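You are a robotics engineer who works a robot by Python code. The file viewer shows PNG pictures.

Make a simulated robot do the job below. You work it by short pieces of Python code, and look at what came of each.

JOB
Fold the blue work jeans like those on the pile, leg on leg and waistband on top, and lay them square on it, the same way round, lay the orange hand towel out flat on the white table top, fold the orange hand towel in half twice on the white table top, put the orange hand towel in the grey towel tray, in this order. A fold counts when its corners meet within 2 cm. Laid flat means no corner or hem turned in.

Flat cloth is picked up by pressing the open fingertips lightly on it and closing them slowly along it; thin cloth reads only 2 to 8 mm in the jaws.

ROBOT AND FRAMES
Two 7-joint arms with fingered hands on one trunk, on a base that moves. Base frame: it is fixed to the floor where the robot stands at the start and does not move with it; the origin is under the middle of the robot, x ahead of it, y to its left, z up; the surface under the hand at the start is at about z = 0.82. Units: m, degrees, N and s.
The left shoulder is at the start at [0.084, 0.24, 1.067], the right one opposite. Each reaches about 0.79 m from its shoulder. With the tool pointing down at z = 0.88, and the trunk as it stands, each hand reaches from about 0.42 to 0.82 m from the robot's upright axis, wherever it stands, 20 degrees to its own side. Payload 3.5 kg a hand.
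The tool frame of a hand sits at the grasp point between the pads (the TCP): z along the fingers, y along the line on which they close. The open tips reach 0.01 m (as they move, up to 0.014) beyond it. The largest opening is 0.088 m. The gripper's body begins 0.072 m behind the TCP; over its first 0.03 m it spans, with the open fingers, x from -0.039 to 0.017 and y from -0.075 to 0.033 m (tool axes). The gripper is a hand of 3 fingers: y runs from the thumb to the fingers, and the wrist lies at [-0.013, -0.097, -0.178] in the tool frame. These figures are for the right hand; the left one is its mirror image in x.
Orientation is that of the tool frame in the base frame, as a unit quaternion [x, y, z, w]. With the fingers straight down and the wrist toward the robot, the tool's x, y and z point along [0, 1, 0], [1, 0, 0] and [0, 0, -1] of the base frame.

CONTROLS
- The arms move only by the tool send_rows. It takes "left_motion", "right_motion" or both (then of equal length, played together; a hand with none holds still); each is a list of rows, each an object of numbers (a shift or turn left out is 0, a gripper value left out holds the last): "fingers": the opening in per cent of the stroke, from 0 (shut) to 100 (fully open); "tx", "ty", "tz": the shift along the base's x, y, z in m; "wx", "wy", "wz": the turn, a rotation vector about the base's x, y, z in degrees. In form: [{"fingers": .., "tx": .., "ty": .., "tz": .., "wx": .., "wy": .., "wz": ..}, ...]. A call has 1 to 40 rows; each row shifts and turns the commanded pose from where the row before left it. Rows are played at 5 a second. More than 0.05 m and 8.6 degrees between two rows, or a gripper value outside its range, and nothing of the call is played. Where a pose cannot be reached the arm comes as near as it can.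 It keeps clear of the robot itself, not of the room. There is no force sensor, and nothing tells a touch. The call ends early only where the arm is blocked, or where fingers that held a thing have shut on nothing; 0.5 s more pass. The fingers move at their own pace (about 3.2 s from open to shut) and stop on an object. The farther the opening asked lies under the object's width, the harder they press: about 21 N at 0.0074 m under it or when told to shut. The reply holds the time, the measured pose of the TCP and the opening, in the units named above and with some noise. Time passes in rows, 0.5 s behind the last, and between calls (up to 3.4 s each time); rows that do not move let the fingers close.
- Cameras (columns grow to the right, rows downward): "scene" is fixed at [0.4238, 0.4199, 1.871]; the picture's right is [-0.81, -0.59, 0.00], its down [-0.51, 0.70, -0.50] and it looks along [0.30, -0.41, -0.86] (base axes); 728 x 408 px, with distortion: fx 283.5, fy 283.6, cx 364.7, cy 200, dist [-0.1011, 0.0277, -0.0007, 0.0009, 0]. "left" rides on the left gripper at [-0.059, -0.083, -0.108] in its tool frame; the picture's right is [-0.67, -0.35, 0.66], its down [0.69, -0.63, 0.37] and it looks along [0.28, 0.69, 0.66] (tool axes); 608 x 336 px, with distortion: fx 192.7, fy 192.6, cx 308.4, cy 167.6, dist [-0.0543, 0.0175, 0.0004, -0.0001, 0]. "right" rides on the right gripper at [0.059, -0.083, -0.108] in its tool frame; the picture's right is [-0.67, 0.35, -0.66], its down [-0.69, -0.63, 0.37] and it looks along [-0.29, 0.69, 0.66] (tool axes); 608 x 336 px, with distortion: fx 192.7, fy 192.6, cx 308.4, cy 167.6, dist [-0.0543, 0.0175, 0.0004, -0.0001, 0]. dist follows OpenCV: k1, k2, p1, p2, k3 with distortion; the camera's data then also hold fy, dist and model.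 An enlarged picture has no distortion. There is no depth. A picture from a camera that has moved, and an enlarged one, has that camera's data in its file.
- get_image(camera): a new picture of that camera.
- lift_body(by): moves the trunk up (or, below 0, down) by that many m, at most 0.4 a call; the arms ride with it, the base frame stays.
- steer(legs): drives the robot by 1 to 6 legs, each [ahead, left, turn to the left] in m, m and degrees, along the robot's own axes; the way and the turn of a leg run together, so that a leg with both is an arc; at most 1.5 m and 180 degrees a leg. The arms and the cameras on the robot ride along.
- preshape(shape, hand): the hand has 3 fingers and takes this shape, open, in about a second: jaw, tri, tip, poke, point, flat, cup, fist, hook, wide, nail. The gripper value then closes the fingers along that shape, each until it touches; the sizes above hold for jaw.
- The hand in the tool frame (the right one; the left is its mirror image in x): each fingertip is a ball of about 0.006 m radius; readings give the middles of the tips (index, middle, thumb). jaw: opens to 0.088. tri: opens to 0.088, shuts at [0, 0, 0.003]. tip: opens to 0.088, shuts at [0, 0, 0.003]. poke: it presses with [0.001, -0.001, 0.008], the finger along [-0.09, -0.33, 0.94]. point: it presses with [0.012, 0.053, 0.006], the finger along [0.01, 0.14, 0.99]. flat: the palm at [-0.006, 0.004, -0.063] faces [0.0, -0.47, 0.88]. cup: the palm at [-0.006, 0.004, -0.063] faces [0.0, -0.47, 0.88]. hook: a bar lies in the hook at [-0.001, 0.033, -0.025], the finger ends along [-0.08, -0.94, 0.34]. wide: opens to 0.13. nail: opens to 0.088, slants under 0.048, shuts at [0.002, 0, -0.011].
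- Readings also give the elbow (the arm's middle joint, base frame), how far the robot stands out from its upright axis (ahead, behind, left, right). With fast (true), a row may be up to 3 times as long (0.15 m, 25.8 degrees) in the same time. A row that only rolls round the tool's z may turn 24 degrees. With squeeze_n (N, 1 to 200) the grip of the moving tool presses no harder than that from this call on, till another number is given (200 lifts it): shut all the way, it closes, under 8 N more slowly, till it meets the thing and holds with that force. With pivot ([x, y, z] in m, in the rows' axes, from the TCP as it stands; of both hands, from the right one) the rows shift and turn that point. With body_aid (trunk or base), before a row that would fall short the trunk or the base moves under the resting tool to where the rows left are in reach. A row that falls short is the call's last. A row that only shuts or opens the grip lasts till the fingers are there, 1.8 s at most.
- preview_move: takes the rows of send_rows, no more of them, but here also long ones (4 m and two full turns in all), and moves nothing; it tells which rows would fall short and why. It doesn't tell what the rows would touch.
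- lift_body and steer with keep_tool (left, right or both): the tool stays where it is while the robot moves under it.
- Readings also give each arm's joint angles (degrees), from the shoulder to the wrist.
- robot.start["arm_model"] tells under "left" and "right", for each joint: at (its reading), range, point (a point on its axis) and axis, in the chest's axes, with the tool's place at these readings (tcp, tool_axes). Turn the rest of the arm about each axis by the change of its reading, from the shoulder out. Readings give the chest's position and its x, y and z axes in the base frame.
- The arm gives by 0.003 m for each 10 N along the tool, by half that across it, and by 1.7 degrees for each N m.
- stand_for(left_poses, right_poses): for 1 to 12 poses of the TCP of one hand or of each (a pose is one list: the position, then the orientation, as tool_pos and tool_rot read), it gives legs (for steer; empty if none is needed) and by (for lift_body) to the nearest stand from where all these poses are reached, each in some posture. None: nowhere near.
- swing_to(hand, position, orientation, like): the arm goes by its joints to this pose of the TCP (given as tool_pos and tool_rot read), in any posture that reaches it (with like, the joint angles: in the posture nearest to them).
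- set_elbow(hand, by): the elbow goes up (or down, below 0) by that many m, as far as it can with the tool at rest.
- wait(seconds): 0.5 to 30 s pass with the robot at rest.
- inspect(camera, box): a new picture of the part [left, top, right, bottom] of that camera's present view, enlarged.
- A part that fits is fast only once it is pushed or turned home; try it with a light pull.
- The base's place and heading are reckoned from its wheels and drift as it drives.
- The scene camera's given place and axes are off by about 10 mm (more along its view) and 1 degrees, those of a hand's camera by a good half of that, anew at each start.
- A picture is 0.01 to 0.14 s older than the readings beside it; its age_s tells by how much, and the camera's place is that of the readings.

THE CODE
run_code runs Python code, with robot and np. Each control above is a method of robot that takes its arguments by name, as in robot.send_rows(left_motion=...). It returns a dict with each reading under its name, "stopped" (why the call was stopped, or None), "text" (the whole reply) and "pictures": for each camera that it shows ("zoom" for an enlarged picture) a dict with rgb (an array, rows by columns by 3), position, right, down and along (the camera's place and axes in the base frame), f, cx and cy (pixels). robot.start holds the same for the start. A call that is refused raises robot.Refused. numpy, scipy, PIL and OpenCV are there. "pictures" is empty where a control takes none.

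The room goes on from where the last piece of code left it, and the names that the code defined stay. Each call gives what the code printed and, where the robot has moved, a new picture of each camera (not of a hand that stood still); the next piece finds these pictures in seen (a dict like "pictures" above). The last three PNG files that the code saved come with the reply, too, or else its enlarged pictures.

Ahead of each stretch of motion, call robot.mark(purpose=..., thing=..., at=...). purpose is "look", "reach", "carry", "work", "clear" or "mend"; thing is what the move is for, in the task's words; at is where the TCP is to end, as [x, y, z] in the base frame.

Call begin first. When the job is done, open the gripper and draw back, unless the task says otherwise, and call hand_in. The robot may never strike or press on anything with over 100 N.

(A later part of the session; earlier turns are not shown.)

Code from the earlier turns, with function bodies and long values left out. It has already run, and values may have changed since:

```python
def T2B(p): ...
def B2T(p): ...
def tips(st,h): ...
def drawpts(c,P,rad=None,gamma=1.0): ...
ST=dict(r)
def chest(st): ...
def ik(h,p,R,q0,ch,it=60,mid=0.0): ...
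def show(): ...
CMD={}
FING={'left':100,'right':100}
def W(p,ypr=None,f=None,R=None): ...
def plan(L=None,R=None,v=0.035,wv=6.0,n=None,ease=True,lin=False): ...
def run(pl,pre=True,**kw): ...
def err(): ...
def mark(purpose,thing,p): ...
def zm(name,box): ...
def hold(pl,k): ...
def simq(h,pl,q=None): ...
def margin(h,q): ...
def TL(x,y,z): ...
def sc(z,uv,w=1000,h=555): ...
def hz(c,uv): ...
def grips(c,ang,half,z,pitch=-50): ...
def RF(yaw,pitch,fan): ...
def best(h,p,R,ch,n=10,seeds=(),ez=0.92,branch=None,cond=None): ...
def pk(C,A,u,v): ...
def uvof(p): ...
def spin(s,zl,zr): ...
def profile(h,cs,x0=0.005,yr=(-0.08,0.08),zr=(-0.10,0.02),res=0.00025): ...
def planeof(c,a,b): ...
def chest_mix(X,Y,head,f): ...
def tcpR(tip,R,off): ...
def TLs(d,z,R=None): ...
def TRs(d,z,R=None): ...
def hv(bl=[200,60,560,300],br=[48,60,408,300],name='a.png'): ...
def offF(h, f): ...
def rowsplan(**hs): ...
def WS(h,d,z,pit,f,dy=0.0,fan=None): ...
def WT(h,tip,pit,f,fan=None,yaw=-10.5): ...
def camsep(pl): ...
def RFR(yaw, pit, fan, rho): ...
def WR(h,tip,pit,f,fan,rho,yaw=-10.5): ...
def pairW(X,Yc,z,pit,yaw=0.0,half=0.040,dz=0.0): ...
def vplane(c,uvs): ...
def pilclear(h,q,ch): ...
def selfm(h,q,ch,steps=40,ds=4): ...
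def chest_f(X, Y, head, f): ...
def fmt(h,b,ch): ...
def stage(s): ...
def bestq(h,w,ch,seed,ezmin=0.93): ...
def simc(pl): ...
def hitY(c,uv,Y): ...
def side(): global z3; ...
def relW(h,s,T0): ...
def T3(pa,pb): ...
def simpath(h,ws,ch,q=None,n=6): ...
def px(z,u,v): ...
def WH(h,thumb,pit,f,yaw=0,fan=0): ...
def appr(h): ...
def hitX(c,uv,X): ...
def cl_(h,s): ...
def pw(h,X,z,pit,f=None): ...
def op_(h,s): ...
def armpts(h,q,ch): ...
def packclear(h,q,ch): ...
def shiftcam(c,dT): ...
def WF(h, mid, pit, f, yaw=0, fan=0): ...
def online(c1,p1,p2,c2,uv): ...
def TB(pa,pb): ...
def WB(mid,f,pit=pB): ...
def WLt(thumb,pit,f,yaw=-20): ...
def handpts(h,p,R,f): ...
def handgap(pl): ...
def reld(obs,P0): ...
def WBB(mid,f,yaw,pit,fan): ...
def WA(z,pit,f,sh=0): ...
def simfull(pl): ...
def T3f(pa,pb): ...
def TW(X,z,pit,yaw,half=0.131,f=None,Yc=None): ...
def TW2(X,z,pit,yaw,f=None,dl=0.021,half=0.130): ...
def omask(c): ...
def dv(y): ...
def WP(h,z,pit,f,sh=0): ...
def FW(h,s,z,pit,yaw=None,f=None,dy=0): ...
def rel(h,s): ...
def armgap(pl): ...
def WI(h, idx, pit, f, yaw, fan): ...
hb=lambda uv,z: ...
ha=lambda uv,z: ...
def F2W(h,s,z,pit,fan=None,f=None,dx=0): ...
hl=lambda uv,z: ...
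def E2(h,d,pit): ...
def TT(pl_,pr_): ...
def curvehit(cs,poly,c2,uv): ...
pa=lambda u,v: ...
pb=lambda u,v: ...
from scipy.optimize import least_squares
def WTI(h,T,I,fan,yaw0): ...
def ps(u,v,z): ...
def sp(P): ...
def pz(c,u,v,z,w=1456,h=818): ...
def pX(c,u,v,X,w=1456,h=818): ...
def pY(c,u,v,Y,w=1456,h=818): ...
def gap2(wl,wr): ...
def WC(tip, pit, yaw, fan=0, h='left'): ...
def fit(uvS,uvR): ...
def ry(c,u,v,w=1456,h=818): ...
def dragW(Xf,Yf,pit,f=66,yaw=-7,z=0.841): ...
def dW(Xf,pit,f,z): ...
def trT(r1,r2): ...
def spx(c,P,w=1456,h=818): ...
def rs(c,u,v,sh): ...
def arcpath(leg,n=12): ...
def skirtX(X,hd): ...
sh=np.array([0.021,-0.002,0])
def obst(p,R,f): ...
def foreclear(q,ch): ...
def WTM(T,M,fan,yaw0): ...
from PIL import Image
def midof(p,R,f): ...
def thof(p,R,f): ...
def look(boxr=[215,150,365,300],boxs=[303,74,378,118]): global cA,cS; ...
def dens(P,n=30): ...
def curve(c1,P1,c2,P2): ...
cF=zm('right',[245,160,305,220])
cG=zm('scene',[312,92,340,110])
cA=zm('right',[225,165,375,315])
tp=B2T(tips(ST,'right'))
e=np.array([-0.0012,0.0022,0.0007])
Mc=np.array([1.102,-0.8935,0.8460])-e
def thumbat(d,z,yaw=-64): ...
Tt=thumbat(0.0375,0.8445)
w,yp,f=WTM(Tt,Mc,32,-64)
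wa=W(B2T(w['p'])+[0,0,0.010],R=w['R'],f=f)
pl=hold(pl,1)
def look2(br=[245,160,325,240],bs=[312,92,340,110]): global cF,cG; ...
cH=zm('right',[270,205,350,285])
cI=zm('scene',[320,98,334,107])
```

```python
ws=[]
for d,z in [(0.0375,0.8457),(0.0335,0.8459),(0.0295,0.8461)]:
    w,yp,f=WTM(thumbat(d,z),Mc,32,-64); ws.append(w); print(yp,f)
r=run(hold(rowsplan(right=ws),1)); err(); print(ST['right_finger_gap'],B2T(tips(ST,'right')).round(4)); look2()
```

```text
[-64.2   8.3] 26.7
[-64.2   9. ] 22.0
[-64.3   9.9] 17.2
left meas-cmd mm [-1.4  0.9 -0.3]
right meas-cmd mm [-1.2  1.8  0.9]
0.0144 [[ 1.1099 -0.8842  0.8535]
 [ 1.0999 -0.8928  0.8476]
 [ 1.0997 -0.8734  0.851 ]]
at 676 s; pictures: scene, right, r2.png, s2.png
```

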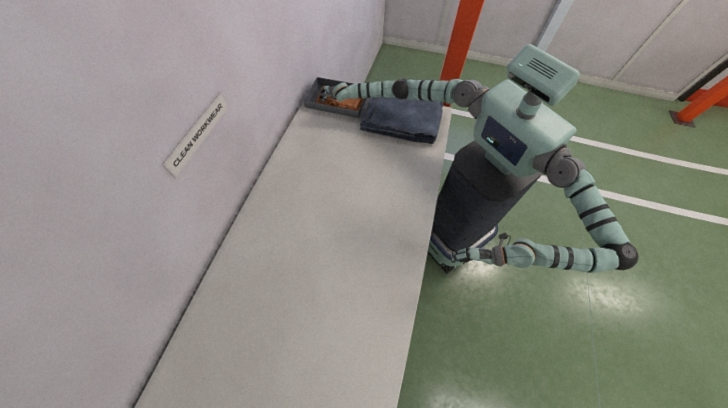

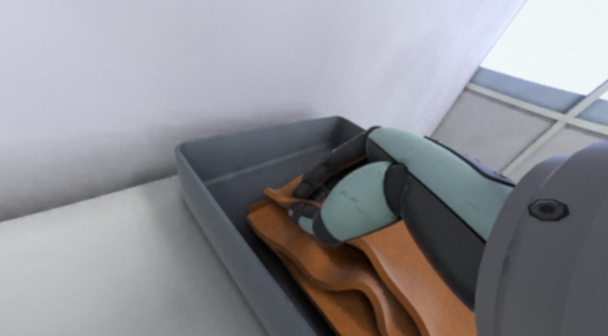

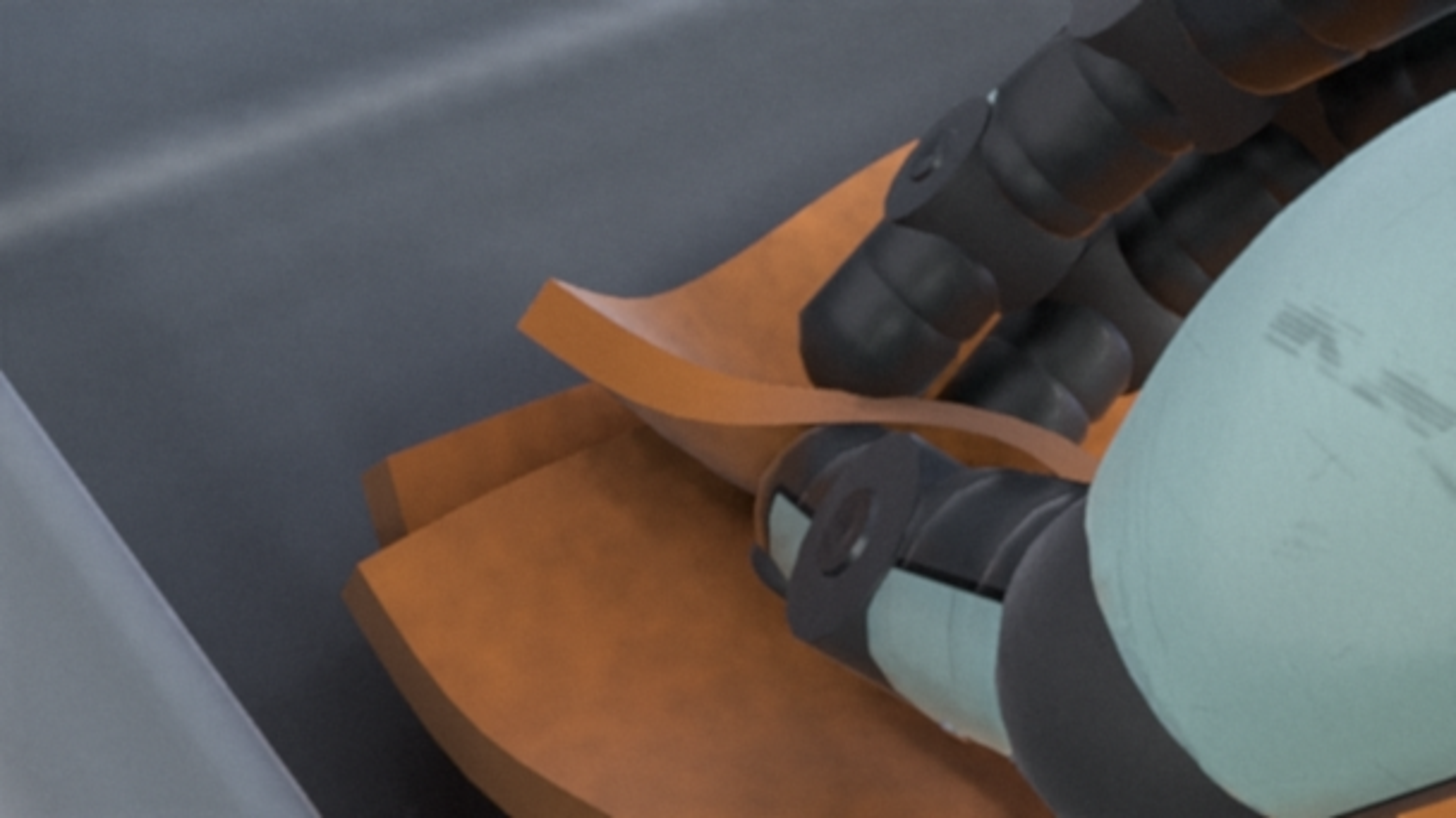

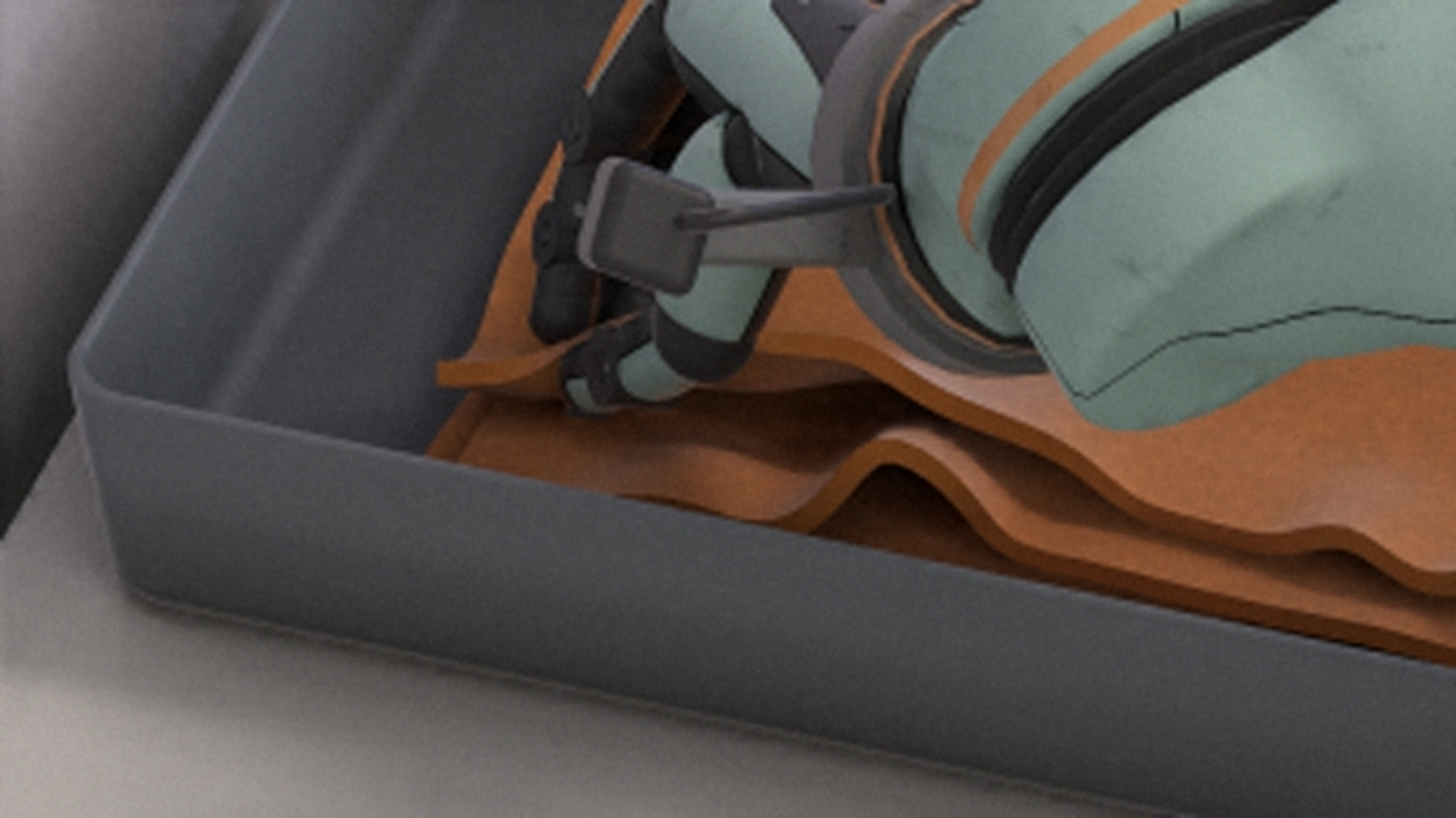

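```python
print(ST['right_fingertips'])
pc=B2T(CMD['right'][0]); Rc=CMD['right'][1]
ws=[W(pc+[0,0,0.001],R=Rc,f=10),W(pc+[0,0,0.002],R=Rc,f=4),W(pc+[0,0,0.002],R=Rc,f=0),W(pc+[0,0,0.002],R=Rc,f=0),W(pc+[0,0,0.002],R=Rc,f=0)]
for k in [(0,0,0.005),(-0.001,0.001,0.008),(-0.003,0.004,0.009),(-0.005,0.007,0.009),(-0.006,0.009,0.009)]: ws.append(W(pc+k,R=Rc,f=0))
mark('mend','orange hand towel',B2T(ws[-1]['p']))
r=run(rowsplan(right=ws),squeeze_n=14); err(); print(ST['right_finger_gap'],B2T(tips(ST,'right')).round(4)); look2(bs=[303,74,378,118])
```

```text
[[0.0049, 0.0098, 0.0021], [-0.0093, 0.0121, 0.0009], [0.0011, -0.0046, -0.0001]]
left meas-cmd mm [-1.2  1.  -0.4]
right meas-cmd mm [-1.2  2.1  0.5]
0.0055 [[ 1.1045 -0.8737  0.8616]
 [ 1.0931 -0.8781  0.8542]
 [ 1.0946 -0.8635  0.8585]]
at 679 s; pictures: scene, right, r2.png, s2.png
```

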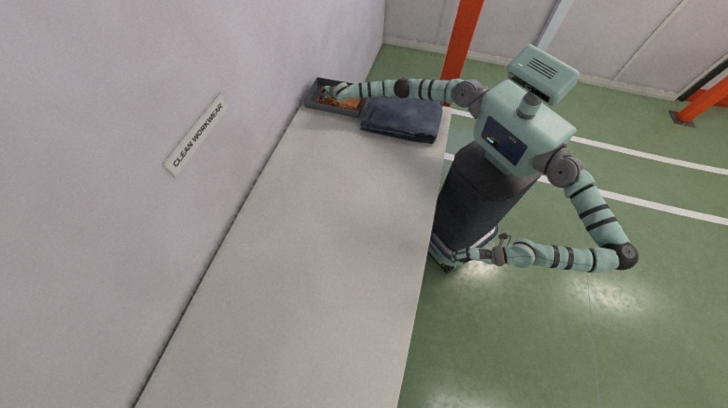

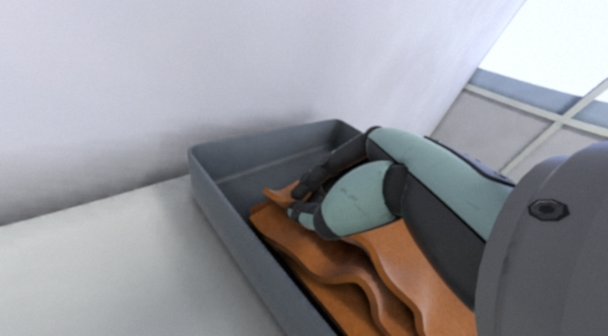

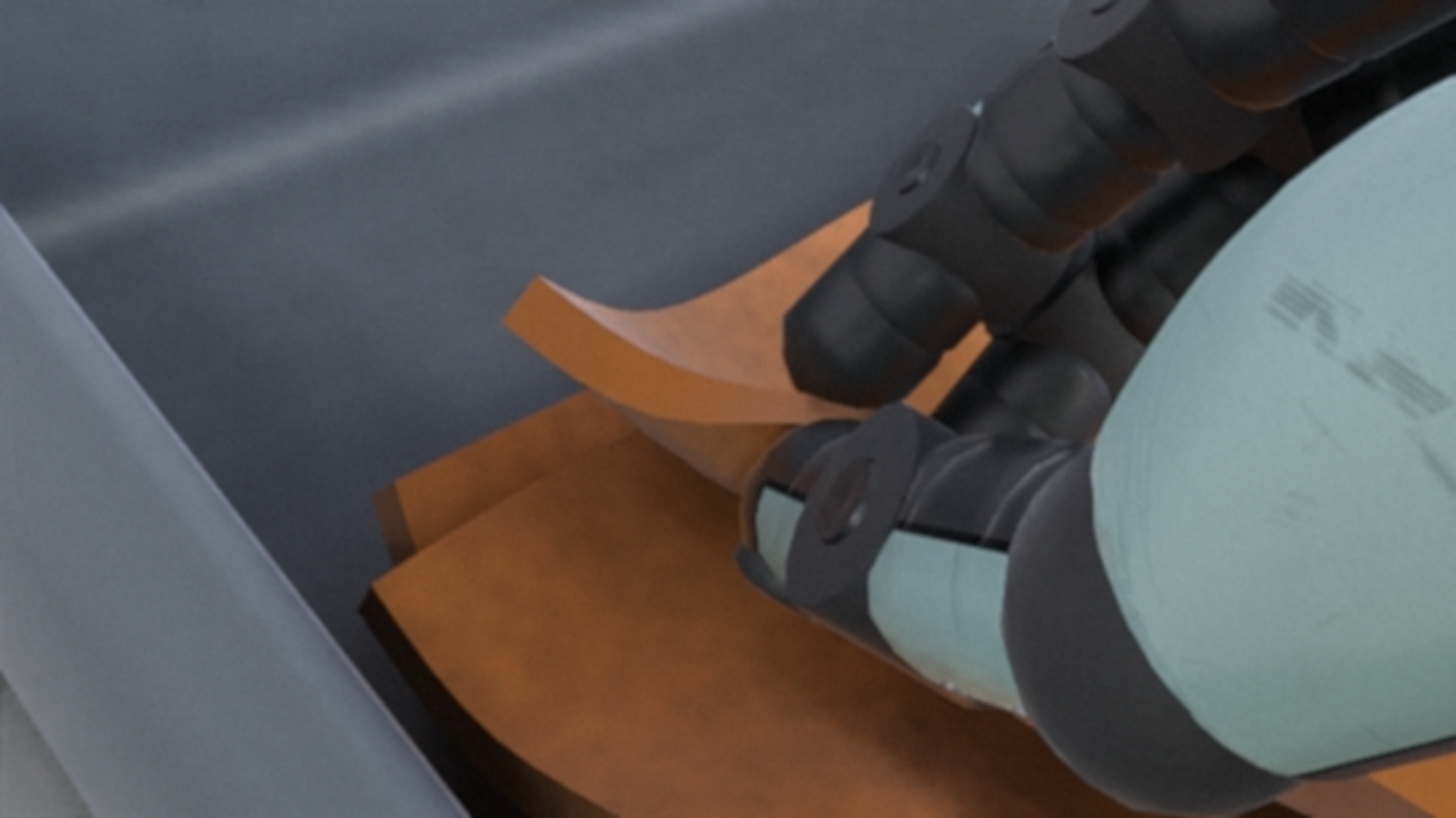

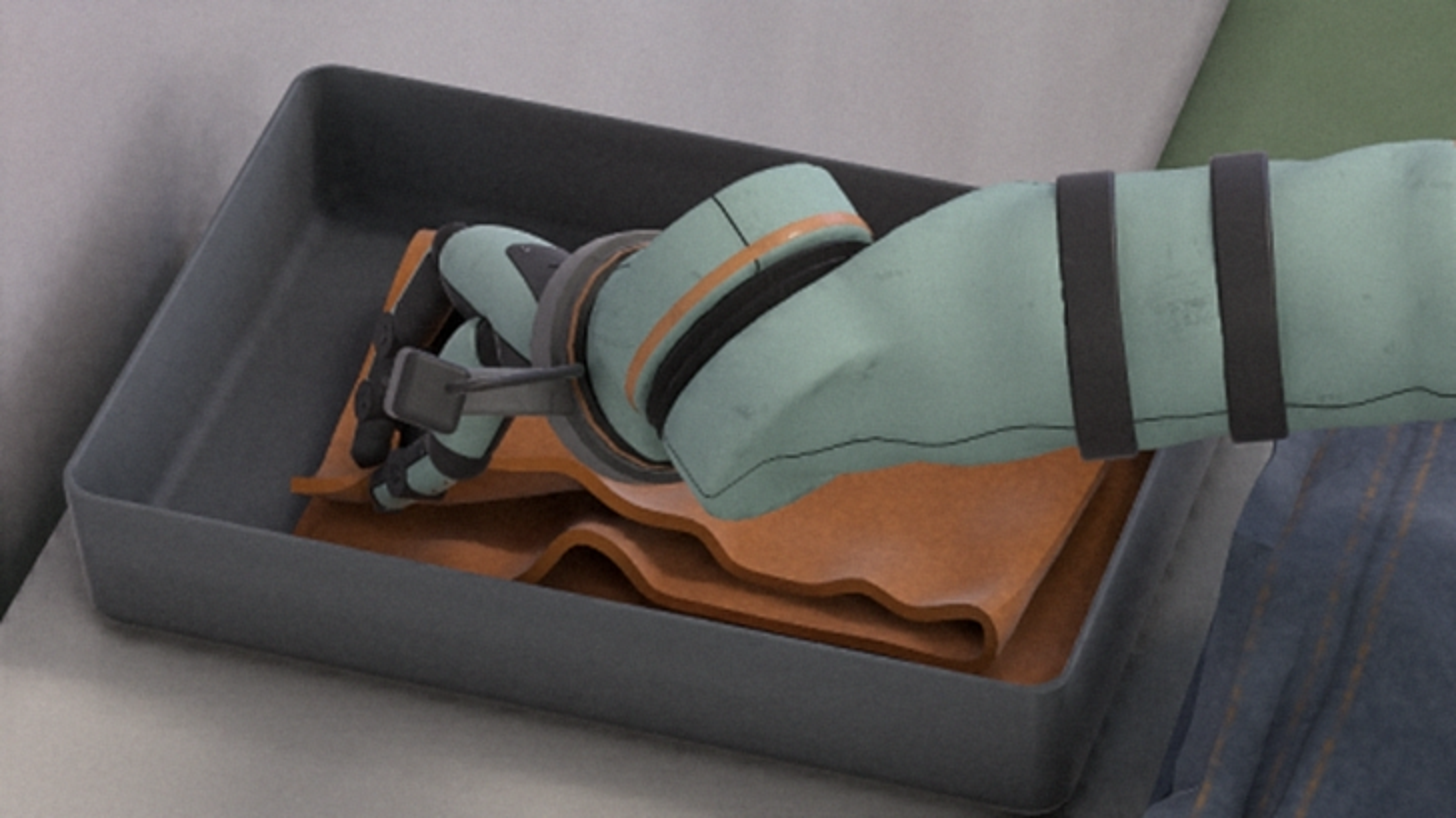

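```python
for z in (0.835,0.84,0.845): print(z,'L2',pz(cF,385,487,z),'L3',pz(cF,367,598,z))
print('L4 held',trT(ry(cF,522,298),rs(cG,293,486,sh)))
print('spine far',pz(cG,425,232,0.84)+sh,'loop',pz(cG,999,640,0.84)+sh)
cA=zm('right',[225,215,395,336]); Image.fromarray(cA['rgb']).resize((1456,818)).save('/tmp/r1.png')
```

```text
0.835 L2 [ 1.1287 -0.8482  0.835 ] L3 [ 1.1201 -0.8412  0.835 ]
0.84 L2 [ 1.1254 -0.8456  0.84  ] L3 [ 1.1171 -0.8389  0.84  ]
0.845 L2 [ 1.1221 -0.843   0.845 ] L3 [ 1.1141 -0.8366  0.845 ]
L4 held (array([ 1.1232206 , -0.85457069,  0.85801683]), np.float64(0.0005276201300710829))
spine far [ 1.1331 -0.9944  0.84  ] loop [ 0.9095 -0.8669  0.84  ]
at 679 s; pictures: r1.png
```

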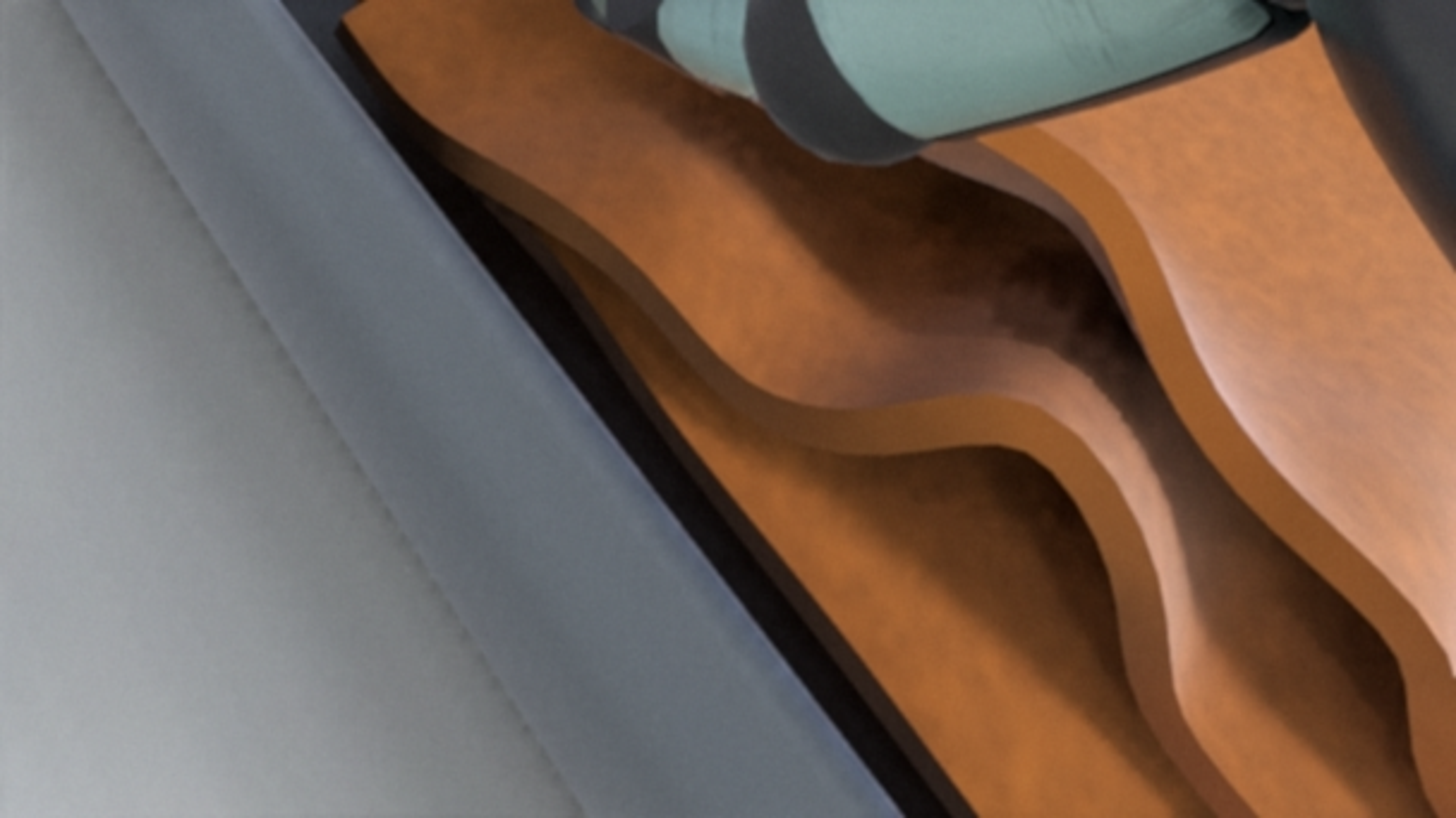

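```python
tp=B2T(tips(ST,'right')); pc=B2T(CMD['right'][0]); Rc=CMD['right'][1]
d1=np.array([-0.0055,0.003,-0.002]); d2=np.array([-0.0065,0.0035,0.8468-tp[1][2]])
w1=W(pc+d1,R=Rc,f=0); w2=W(pc+d2,R=Rc,f=0)
print(obst(w2['p'],Rc,6))
Mc=tp[1]+d2-e+np.array([0.001,-0.002,0]); print(Mc+e)
ws=[]
for d,z in [(0.027,0.851),(0.0325,0.854),(0.038,0.858),(0.041,0.861)]:
    w,yp,f=WTM(thumbat(d,z),Mc,32,-64); ws.append(w); print(thumbat(d,z).round(4),yp,f,obst(w['p'],w['R'],f))
print([foreclear(o[0],chest(ST)) for o in simq('right',rowsplan(right=[w1,w2]+ws))])
```

```text
{'jeans': (0.049, 10), 'near': (0.078, 10), 'far': (0.07, 0), 'left': (0.01, 8), 'right': (0.113, 2)}
[ 1.08762443 -0.87656093  0.8468    ]
[ 1.0843 -0.8521  0.8503] [-64.3   1.8] 14.5 {'jeans': (0.065, 10), 'near': (0.095, 10), 'far': (0.07, 0), 'left': (0.017, 8), 'right': (0.107, 2)}
[ 1.0818 -0.847   0.8533] [-64.3  -3.9] 21.7 {'jeans': (0.076, 10), 'near': (0.107, 10), 'far': (0.069, 0), 'left': (0.017, 7), 'right': (0.103, 2)}
[ 1.0793 -0.842   0.8573] [-64.2  -9.3] 29.2 {'jeans': (0.086, 10), 'near': (0.114, 9), 'far': (0.069, 0), 'left': (0.013, 6), 'right': (0.099, 2)}
[ 1.078  -0.8392  0.8603] [-64.2 -12.7] 33.7 {'jeans': (0.092, 10), 'near': (0.118, 9), 'far': (0.069, 0), 'left': (0.011, 6), 'right': (0.097, 2)}
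[0.073, 0.064, 0.082, 0.092, 0.098, 0.102]
at 679 s; pictures: none, as the robot has not moved
```

```python
mark('mend','orange hand towel',B2T(w2['p']))
pl=rowsplan(right=[W(pc+d1*0.4,R=Rc,f=0),w1,W(pc+(d1+d2)/2,R=Rc,f=0),w2,w2]+ws[:3]+[ws[2]])
r=run(pl); err(); print(B2T(tips(ST,'right')).round(4))
pc=B2T(CMD['right'][0]); Rc=CMD['right'][1]; fc=FING['right']
pl=plan(R=[W(pc+[0,0,0.008],R=Rc,f=fc),W(pc+[-0.002,-0.003,0.022],R=Rc,f=fc)],v=0.008); r=run(pl); show()
look2(br=[240,160,320,240],bs=[303,74,378,118])
```

```text
left meas-cmd mm [-1.5  1.  -0.4]
right meas-cmd mm [-1.4  2.5  1.5]
[[ 1.0987 -0.8721  0.855 ]
 [ 1.0888 -0.8792  0.8476]
 [ 1.0779 -0.8411  0.8597]]
t 682.9 base (array([ 0.1636, -0.6916]), np.float64(50.3)) chest z 1.1286
left [ 0.3189 -0.1448  0.9508] ypr [14.1 30.2 -0.1] gap 0.0258 q [38, 84, -39, 121, 55, -20, 39] elb [-0.13 -0.23  1.1 ] 
    tips [[-0.005, 0.0196, 0.0039], [0.0092, 0.0186, 0.0023], [-0.0003, -0.0189, 0.0016]]
right [ 1.0834 -0.8615  0.8797] ypr [-70.3 -11.2  31.6] gap 0.0264 q [31, 71, 2, 40, 55, -70, 117] elb [ 0.67 -0.88  1.05] 
    tips [[0.0051, 0.0189, 0.0031], [-0.0104, 0.0187, 0.0032], [-0.0002, -0.0183, 0.0015]]
at 683 s; pictures: scene, right, r2.png, s2.png
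```

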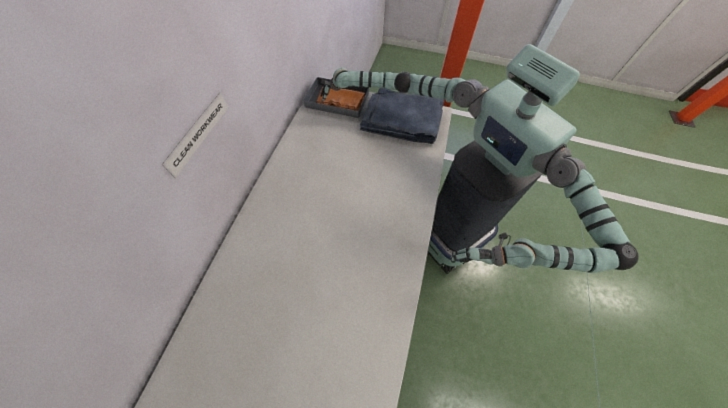

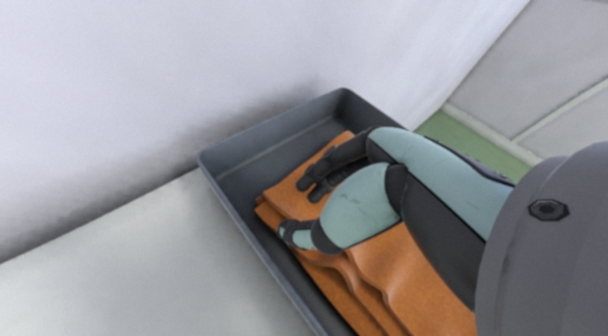

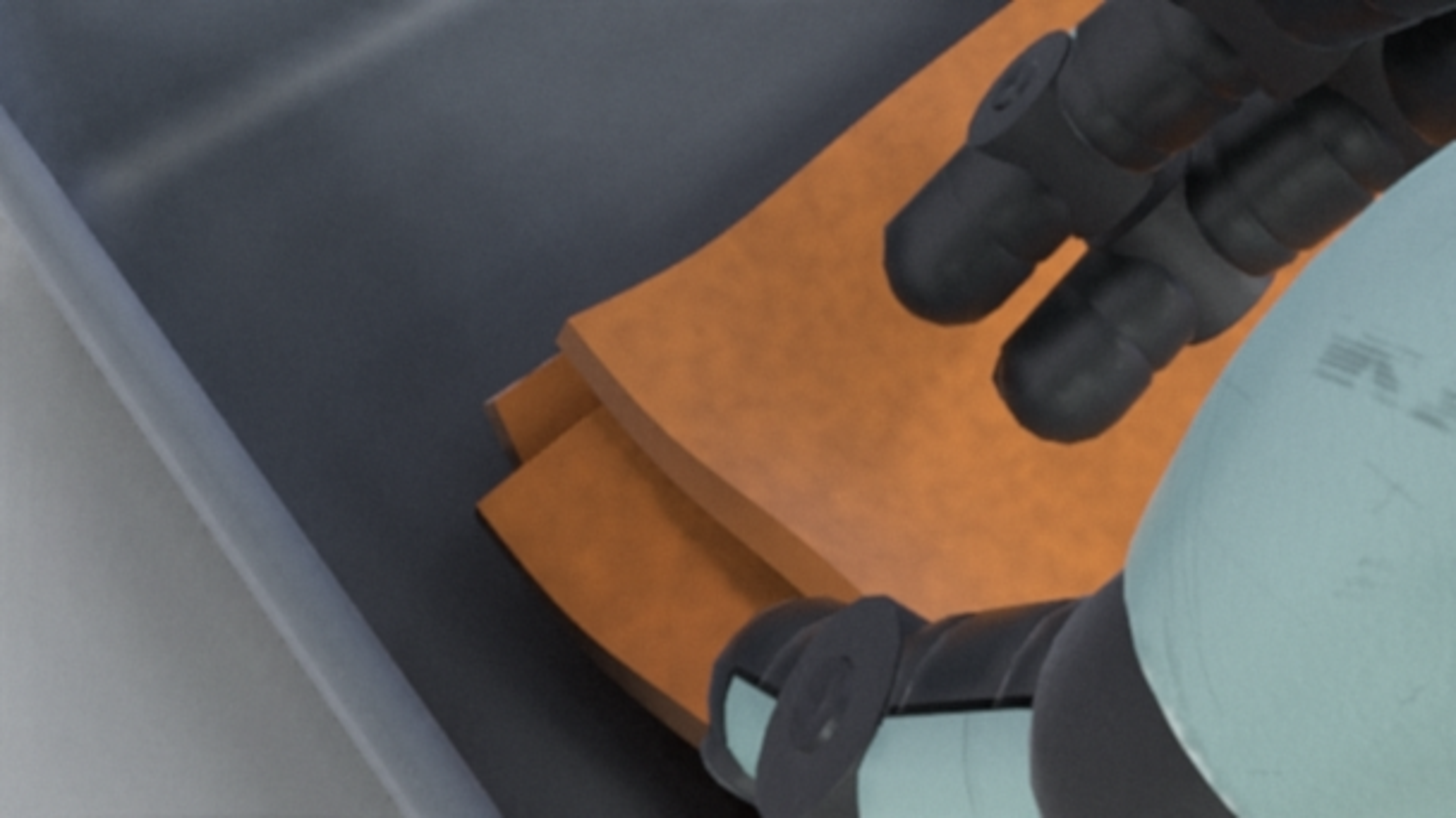

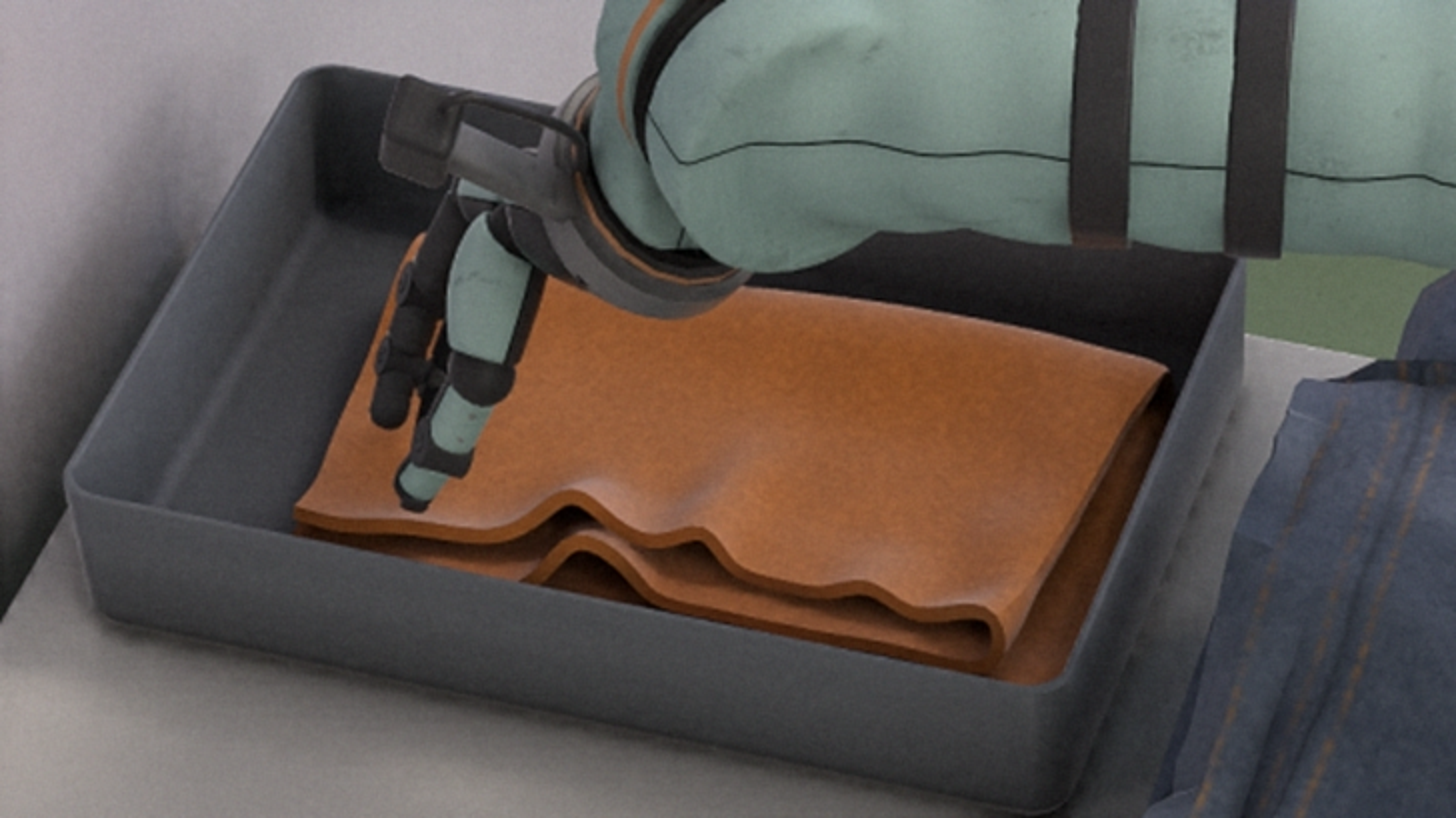

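```python
cG2=zm('scene',[312,92,340,110]); Image.fromarray(cG2['rgb']).resize((1456,818)).save('/tmp/s2.png')
cN=zm('scene',[345,96,373,114]); Image.fromarray(cN['rgb']).resize((1456,818)).save('/tmp/s3.png')
L4,e4=trT(ry(cF,563,332),rs(cG,296,512,sh)); print('L4',L4.round(4),round(e4,4))
for z in (0.83,0.835,0.84,0.845): print(z,'L2',pz(cF,490,403,z),'L3',pz(cF,477,511,z),'L4',pz(cF,563,332,z+0.005))
print('loop',pz(cG,1004,640,0.84)+sh, 'spine near',pz(cG,1168,370,0.842)+sh)
print(B2T(cF['position']))
```

```text
L4 [ 1.1228 -0.8526  0.85  ] 0.0003
0.83 L2 [ 1.1301 -0.8475  0.83  ] L3 [ 1.1213 -0.8402  0.83  ] L4 [ 1.1299 -0.8564  0.835 ]
0.835 L2 [ 1.1279 -0.8465  0.835 ] L3 [ 1.1193 -0.8394  0.835 ] L4 [ 1.1276 -0.8552  0.84  ]
0.84 L2 [ 1.1256 -0.8455  0.84  ] L3 [ 1.1173 -0.8387  0.84  ] L4 [ 1.1253 -0.8539  0.845 ]
0.845 L2 [ 1.1233 -0.8445  0.845 ] L3 [ 1.1152 -0.8379  0.845 ] L4 [ 1.1229 -0.8526  0.85  ]
loop [ 0.9081 -0.8673  0.84  ] spine near [ 0.8917 -0.9924  0.842 ]
[ 1.04718644 -0.81121368  1.01276192]
at 683 s; pictures: s2.png, s3.png
```

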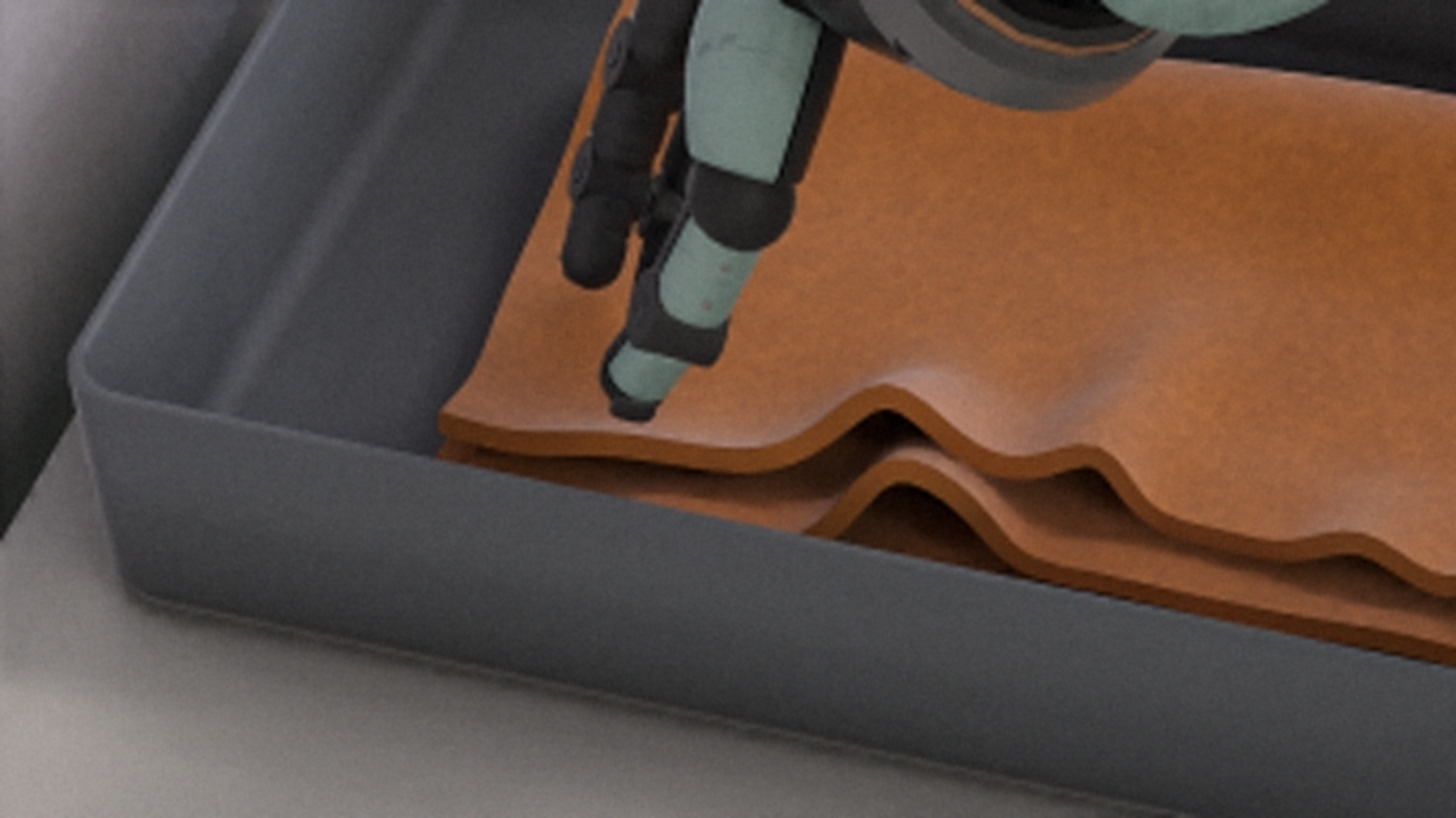

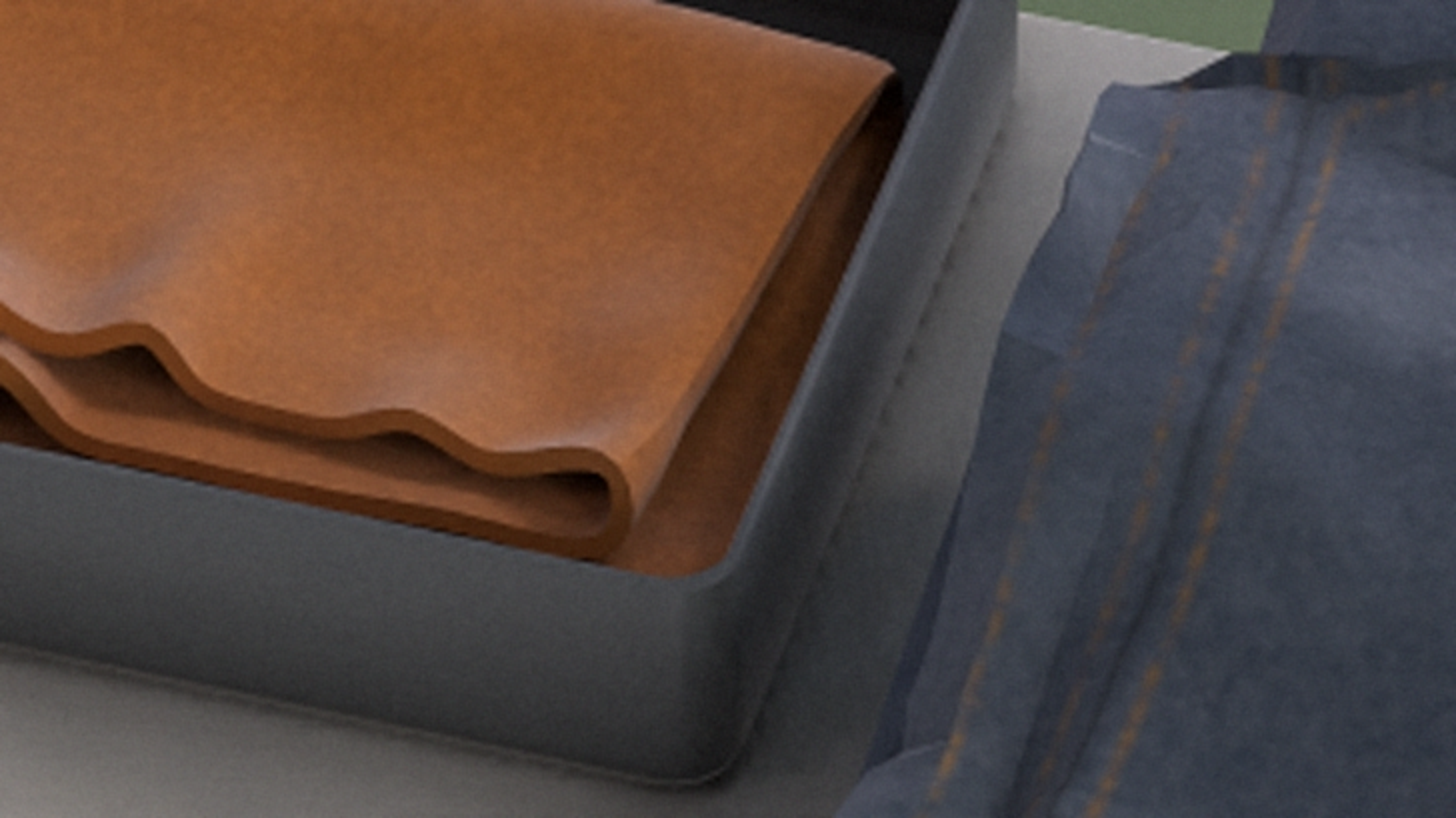

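```python
ch=chest(ST); q0=np.array(ST['right_joint angles'])
def ev(w,q):
    q,er=ik('right',w['p'],w['R'],q,ch); o=obst(w['p'],w['R'],w['f'])
    return q,dict(je=o['jeans'][0],ne=o['near'][0],le=o['left'][0],fore=foreclear(q,ch),pil=round(float(pilclear('right',q,ch)),2),mg=int(margin('right',q)),er=round(float(er),4))
for slide in (0.0,0.02):
  for yaw in (0,-25,-45,-60):
    for fan in (-15,0,15):
        C=np.array([0.906+slide,-0.862 if yaw<-30 else -0.875])
        u=np.array([np.cos(np.radians(yaw)),np.sin(np.radians(yaw))])
        T_=np.r_[C-u*0.010,0.843]; a=np.radians(yaw-13); M_=np.r_[T_[:2]+0.038*np.array([np.cos(a),np.sin(a)]),0.847]
        w,yp,f=WTM(T_,M_,fan,yaw); q,a1=ev(w,q0)
        w2=W(B2T(w['p'])+np.r_[u*0.008,0]+[-0.018,0.004,0.008],R=RF(yp[0],-5,fan),f=8); q2,a2=ev(w2,q)
        print(slide,yaw,fan,yp,list(a1.values()),'|',list(a2.values()))
```

```text
0.0 0 -15 [0.3 3. ] [-0.015, -0.001, 0.03, 0.056, 0.14, 40, 0.0001] | [-0.008, 0.007, 0.027, 0.072, 0.16, 40, 0.0001]
0.0 0 0 [0.7 6.6] [-0.011, -0.003, 0.037, 0.054, 0.11, 30, 0.0] | [-0.009, 0.008, 0.033, 0.075, 0.13, 27, 0.0]
0.0 0 15 [ 0.1 10.2] [-0.02, -0.004, 0.04, 0.042, 0.09, 24, 0.0] | [-0.009, 0.007, 0.036, 0.068, 0.12, 15, 0.0]
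0.0 -25 -15 [-24.7   3. ] [-0.012, 0.003, 0.027, 0.056, 0.18, 54, 0.0] | [-0.003, 0.008, 0.036, 0.073, 0.18, 56, 0.0]
0.0 -25 0 [-24.3   6.6] [-0.012, -0.002, 0.036, 0.054, 0.13, 41, 0.0001] | [-0.009, 0.007, 0.043, 0.075, 0.14, 39, 0.0]
0.0 -25 15 [-24.9  10.2] [-0.023, -0.006, 0.041, 0.042, 0.1, 31, 0.0] | [-0.016, 0.005, 0.044, 0.068, 0.11, 25, 0.0001]
0.0 -45 -15 [-44.7   3. ] [0.008, 0.008, 0.013, 0.058, 0.22, 41, 0.0] | [0.003, 0.008, 0.025, 0.074, 0.21, 41, 0.0]
0.0 -45 0 [-44.3   6.6] [-0.01, 0.001, 0.017, 0.054, 0.17, 40, 0.0] | [-0.008, 0.007, 0.03, 0.075, 0.16, 48, 0.0001]
0.0 -45 15 [-44.9  10.2] [-0.023, -0.005, 0.02, 0.042, 0.13, 31, 0.0001] | [-0.016, 0.004, 0.033, 0.068, 0.12, 38, 0.0]
0.0 -60 -15 [-59.7   3. ] [0.016, 0.012, 0.01, 0.065, 0.25, 25, 0.0] | [0.009, 0.007, 0.026, 0.078, 0.23, 25, 0.0]
0.0 -60 0 [-59.3   6.6] [-0.006, 0.005, 0.013, 0.054, 0.2, 24, 0.0] | [-0.005, 0.006, 0.03, 0.075, 0.18, 30, 0.0001]
0.0 -60 15 [-59.9  10.2] [-0.023, -0.002, 0.013, 0.042, 0.16, 16, 0.0002] | [-0.016, 0.004, 0.032, 0.068, 0.13, 25, 0.0]
0.02 0 -15 [0.3 3. ] [-0.015, 0.018, 0.03, 0.056, 0.16, 47, 0.0] | [0.005, 0.024, 0.027, 0.073, 0.17, 49, 0.0001]
0.02 0 0 [0.7 6.6] [-0.0, 0.016, 0.037, 0.054, 0.12, 35, 0.0] | [0.011, 0.024, 0.033, 0.076, 0.15, 35, 0.0]
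0.02 0 15 [ 0.1 10.2] [-0.006, 0.01, 0.04, 0.042, 0.1, 29, 0.0] | [0.011, 0.023, 0.036, 0.069, 0.14, 25, 0.0001]
0.02 -25 -15 [-24.7   3. ] [0.004, 0.021, 0.027, 0.058, 0.19, 60, 0.0001] | [0.016, 0.025, 0.036, 0.076, 0.19, 62, 0.0]
0.02 -25 0 [-24.3   6.6] [0.001, 0.016, 0.035, 0.054, 0.15, 46, 0.0] | [0.011, 0.023, 0.043, 0.075, 0.15, 46, 0.0]
0.02 -25 15 [-24.9  10.2] [-0.012, 0.009, 0.041, 0.042, 0.11, 35, 0.0] | [0.004, 0.019, 0.044, 0.068, 0.12, 30, 0.0001]
0.02 -45 -15 [-44.7   3. ] [0.023, 0.027, 0.013, 0.066, 0.24, 44, 0.0] | [0.023, 0.026, 0.025, 0.081, 0.23, 42, 0.0]
0.02 -45 0 [-44.3   6.6] [0.007, 0.018, 0.017, 0.054, 0.19, 44, 0.0002] | [0.012, 0.022, 0.03, 0.076, 0.18, 52, 0.0001]
0.02 -45 15 [-44.9  10.2] [-0.014, 0.009, 0.019, 0.042, 0.14, 35, 0.0] | [-0.0, 0.017, 0.033, 0.068, 0.13, 43, 0.0]
0.02 -60 -15 [-59.7   3. ] [0.033, 0.032, 0.01, 0.077, 0.27, 30, 0.0] | [0.029, 0.027, 0.026, 0.087, 0.25, 28, 0.0]
0.02 -60 0 [-59.3   6.6] [0.01, 0.022, 0.013, 0.056, 0.21, 29, 0.0] | [0.015, 0.021, 0.03, 0.077, 0.2, 35, 0.0001]
0.02 -60 15 [-59.9  10.2] [-0.012, 0.011, 0.013, 0.042, 0.17, 20, 0.0] | [-0.003, 0.015, 0.032, 0.068, 0.15, 28, 0.0]
at 683 s; pictures: none, as the robot has not moved
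```

```python
def WTI(T,I,fan,yaw0):
    T=np.array(T,float);I=np.array(I,float); sx=0.005
    y2=np.sqrt(max(np.sum((I-T)**2)-sx**2,1e-6)); f=float(np.clip((y2-0.0132)/0.0868*100,0,100))
    d=np.array([sx,y2,0.0])
    s=least_squares(lambda x:B2T(RF(x[0],x[1],fan)@d)-(I-T),[yaw0,0.0]); R=RF(*s.x,fan)
    return W(tcpR(T,R,[0,-0.007-0.043*f/100,0.0028]),R=R,f=f),s.x.round(1),round(f,1)
for yaw in (-20,-30,-40,-50):
    for fan in (-20,-30,-40):
        T_=np.array([0.8975,-0.862,0.843]); a=np.radians(yaw+7); I_=np.r_[T_[:2]+0.038*np.array([np.cos(a),np.sin(a)]),0.847]
        u=np.array([np.cos(np.radians(yaw)),np.sin(np.radians(yaw))])
        w,yp,f=WTI(T_,I_,fan,yaw); q,a1=ev(w,q0)
        w2=W(B2T(w['p'])+np.r_[u*0.008,0]+[-0.018,0.004,0.008],R=RF(yp[0],-5,fan),f=8); q2,a2=ev(w2,q)
        print(yaw,fan,yp,list(a1.values()),obst(w['p'],w['R'],f)['jeans'][1],q.round(0),'|',list(a2.values()))
print('jeans far edge',[ (pz(cN,u,v,z)+sh).round(3) for u,v,z in [(1110,88,0.905),(1005,320,0.905),(930,600,0.905),(1110,88,0.92),(930,600,0.92)]])
```

```text
-20 -20 [-20.1   8.6] [-0.026, 0.001, 0.016, 0.048, 0.19, 51, 0.0] 11 [  -4.   82.   -1.   93.   63. -101.  108.] | [-0.002, 0.01, 0.025, 0.072, 0.19, 57, 0.0]
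-20 -30 [-19.5   9.8] [-0.025, 0.002, 0.009, 0.038, 0.21, 50, 0.0] 11 [   6.   79.   -9.   89.   63. -113.  107.] | [-0.017, 0.01, 0.021, 0.065, 0.22, 49, 0.0]
-20 -40 [-18.8  10.9] [-0.018, 0.002, 0.002, 0.025, 0.23, 39, 0.0] 11 [  14.   75.  -15.   85.   61. -124.  107.] | [-0.019, 0.01, 0.016, 0.055, 0.24, 38, 0.0]
-30 -20 [-30.1   8.6] [-0.009, 0.003, 0.014, 0.048, 0.2, 51, 0.0] 11 [   3.   79.   -3.   88.   68. -113.  116.] | [0.001, 0.009, 0.028, 0.073, 0.2, 51, 0.0]
-30 -30 [-29.5   9.8] [-0.004, 0.005, 0.008, 0.039, 0.23, 39, 0.0] 9 [  12.   75.  -10.   83.   68. -125.  115.] | [0.001, 0.01, 0.023, 0.068, 0.23, 38, 0.0]
-30 -40 [-28.8  10.9] [-0.008, 0.005, 0.002, 0.03, 0.26, 29, 0.0] 9 [  20.   70.  -14.   77.   66. -135.  113.] | [0.002, 0.01, 0.019, 0.061, 0.26, 27, 0.0]
-40 -20 [-40.1   8.6] [0.003, 0.005, 0.013, 0.048, 0.22, 39, 0.0] 5 [   9.   75.   -4.   83.   72. -124.  124.] | [0.004, 0.008, 0.03, 0.075, 0.21, 40, 0.0002]
-40 -30 [-39.5   9.8] [0.003, 0.007, 0.008, 0.044, 0.25, 28, 0.0] 9 [  18.   71.   -9.   76.   72. -136.  123.] | [0.01, 0.008, 0.026, 0.072, 0.25, 27, 0.0]
-40 -40 [-38.8  10.9] [0.005, 0.009, 0.002, 0.042, 0.28, 19, 0.0] 9 [  25.   66.  -12.   68.   69. -145.  120.] | [0.014, 0.008, 0.022, 0.069, 0.27, 17, 0.0]
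-50 -20 [-50.1   8.6] [0.008, 0.007, 0.013, 0.052, 0.24, 28, 0.0] 9 [  15.   72.   -4.   77.   77. -136.  134.] | [0.007, 0.006, 0.032, 0.077, 0.23, 29, 0.0001]
-50 -30 [-49.5   9.8] [0.012, 0.01, 0.008, 0.053, 0.27, 17, 0.0001] 9 [  24.   67.   -7.   68.   75. -147.  131.] | [0.014, 0.006, 0.028, 0.078, 0.26, 16, 0.0002]
-50 -40 [-48.8  10.9] [0.019, 0.013, 0.002, 0.055, 0.3, 11, 0.0] 9 [  31.   62.  -10.   58.   70. -152.  126.] | [0.02, 0.007, 0.023, 0.078, 0.29, 7, 0.0]
jeans far edge [array([ 0.834, -0.923,  0.905]), array([ 0.837, -0.859,  0.905]), array([ 0.831, -0.789,  0.905]), array([ 0.83 , -0.904,  0.92 ]), array([ 0.827, -0.773,  0.92 ])]
at 683 s; pictures: none, as the robot has not moved
```

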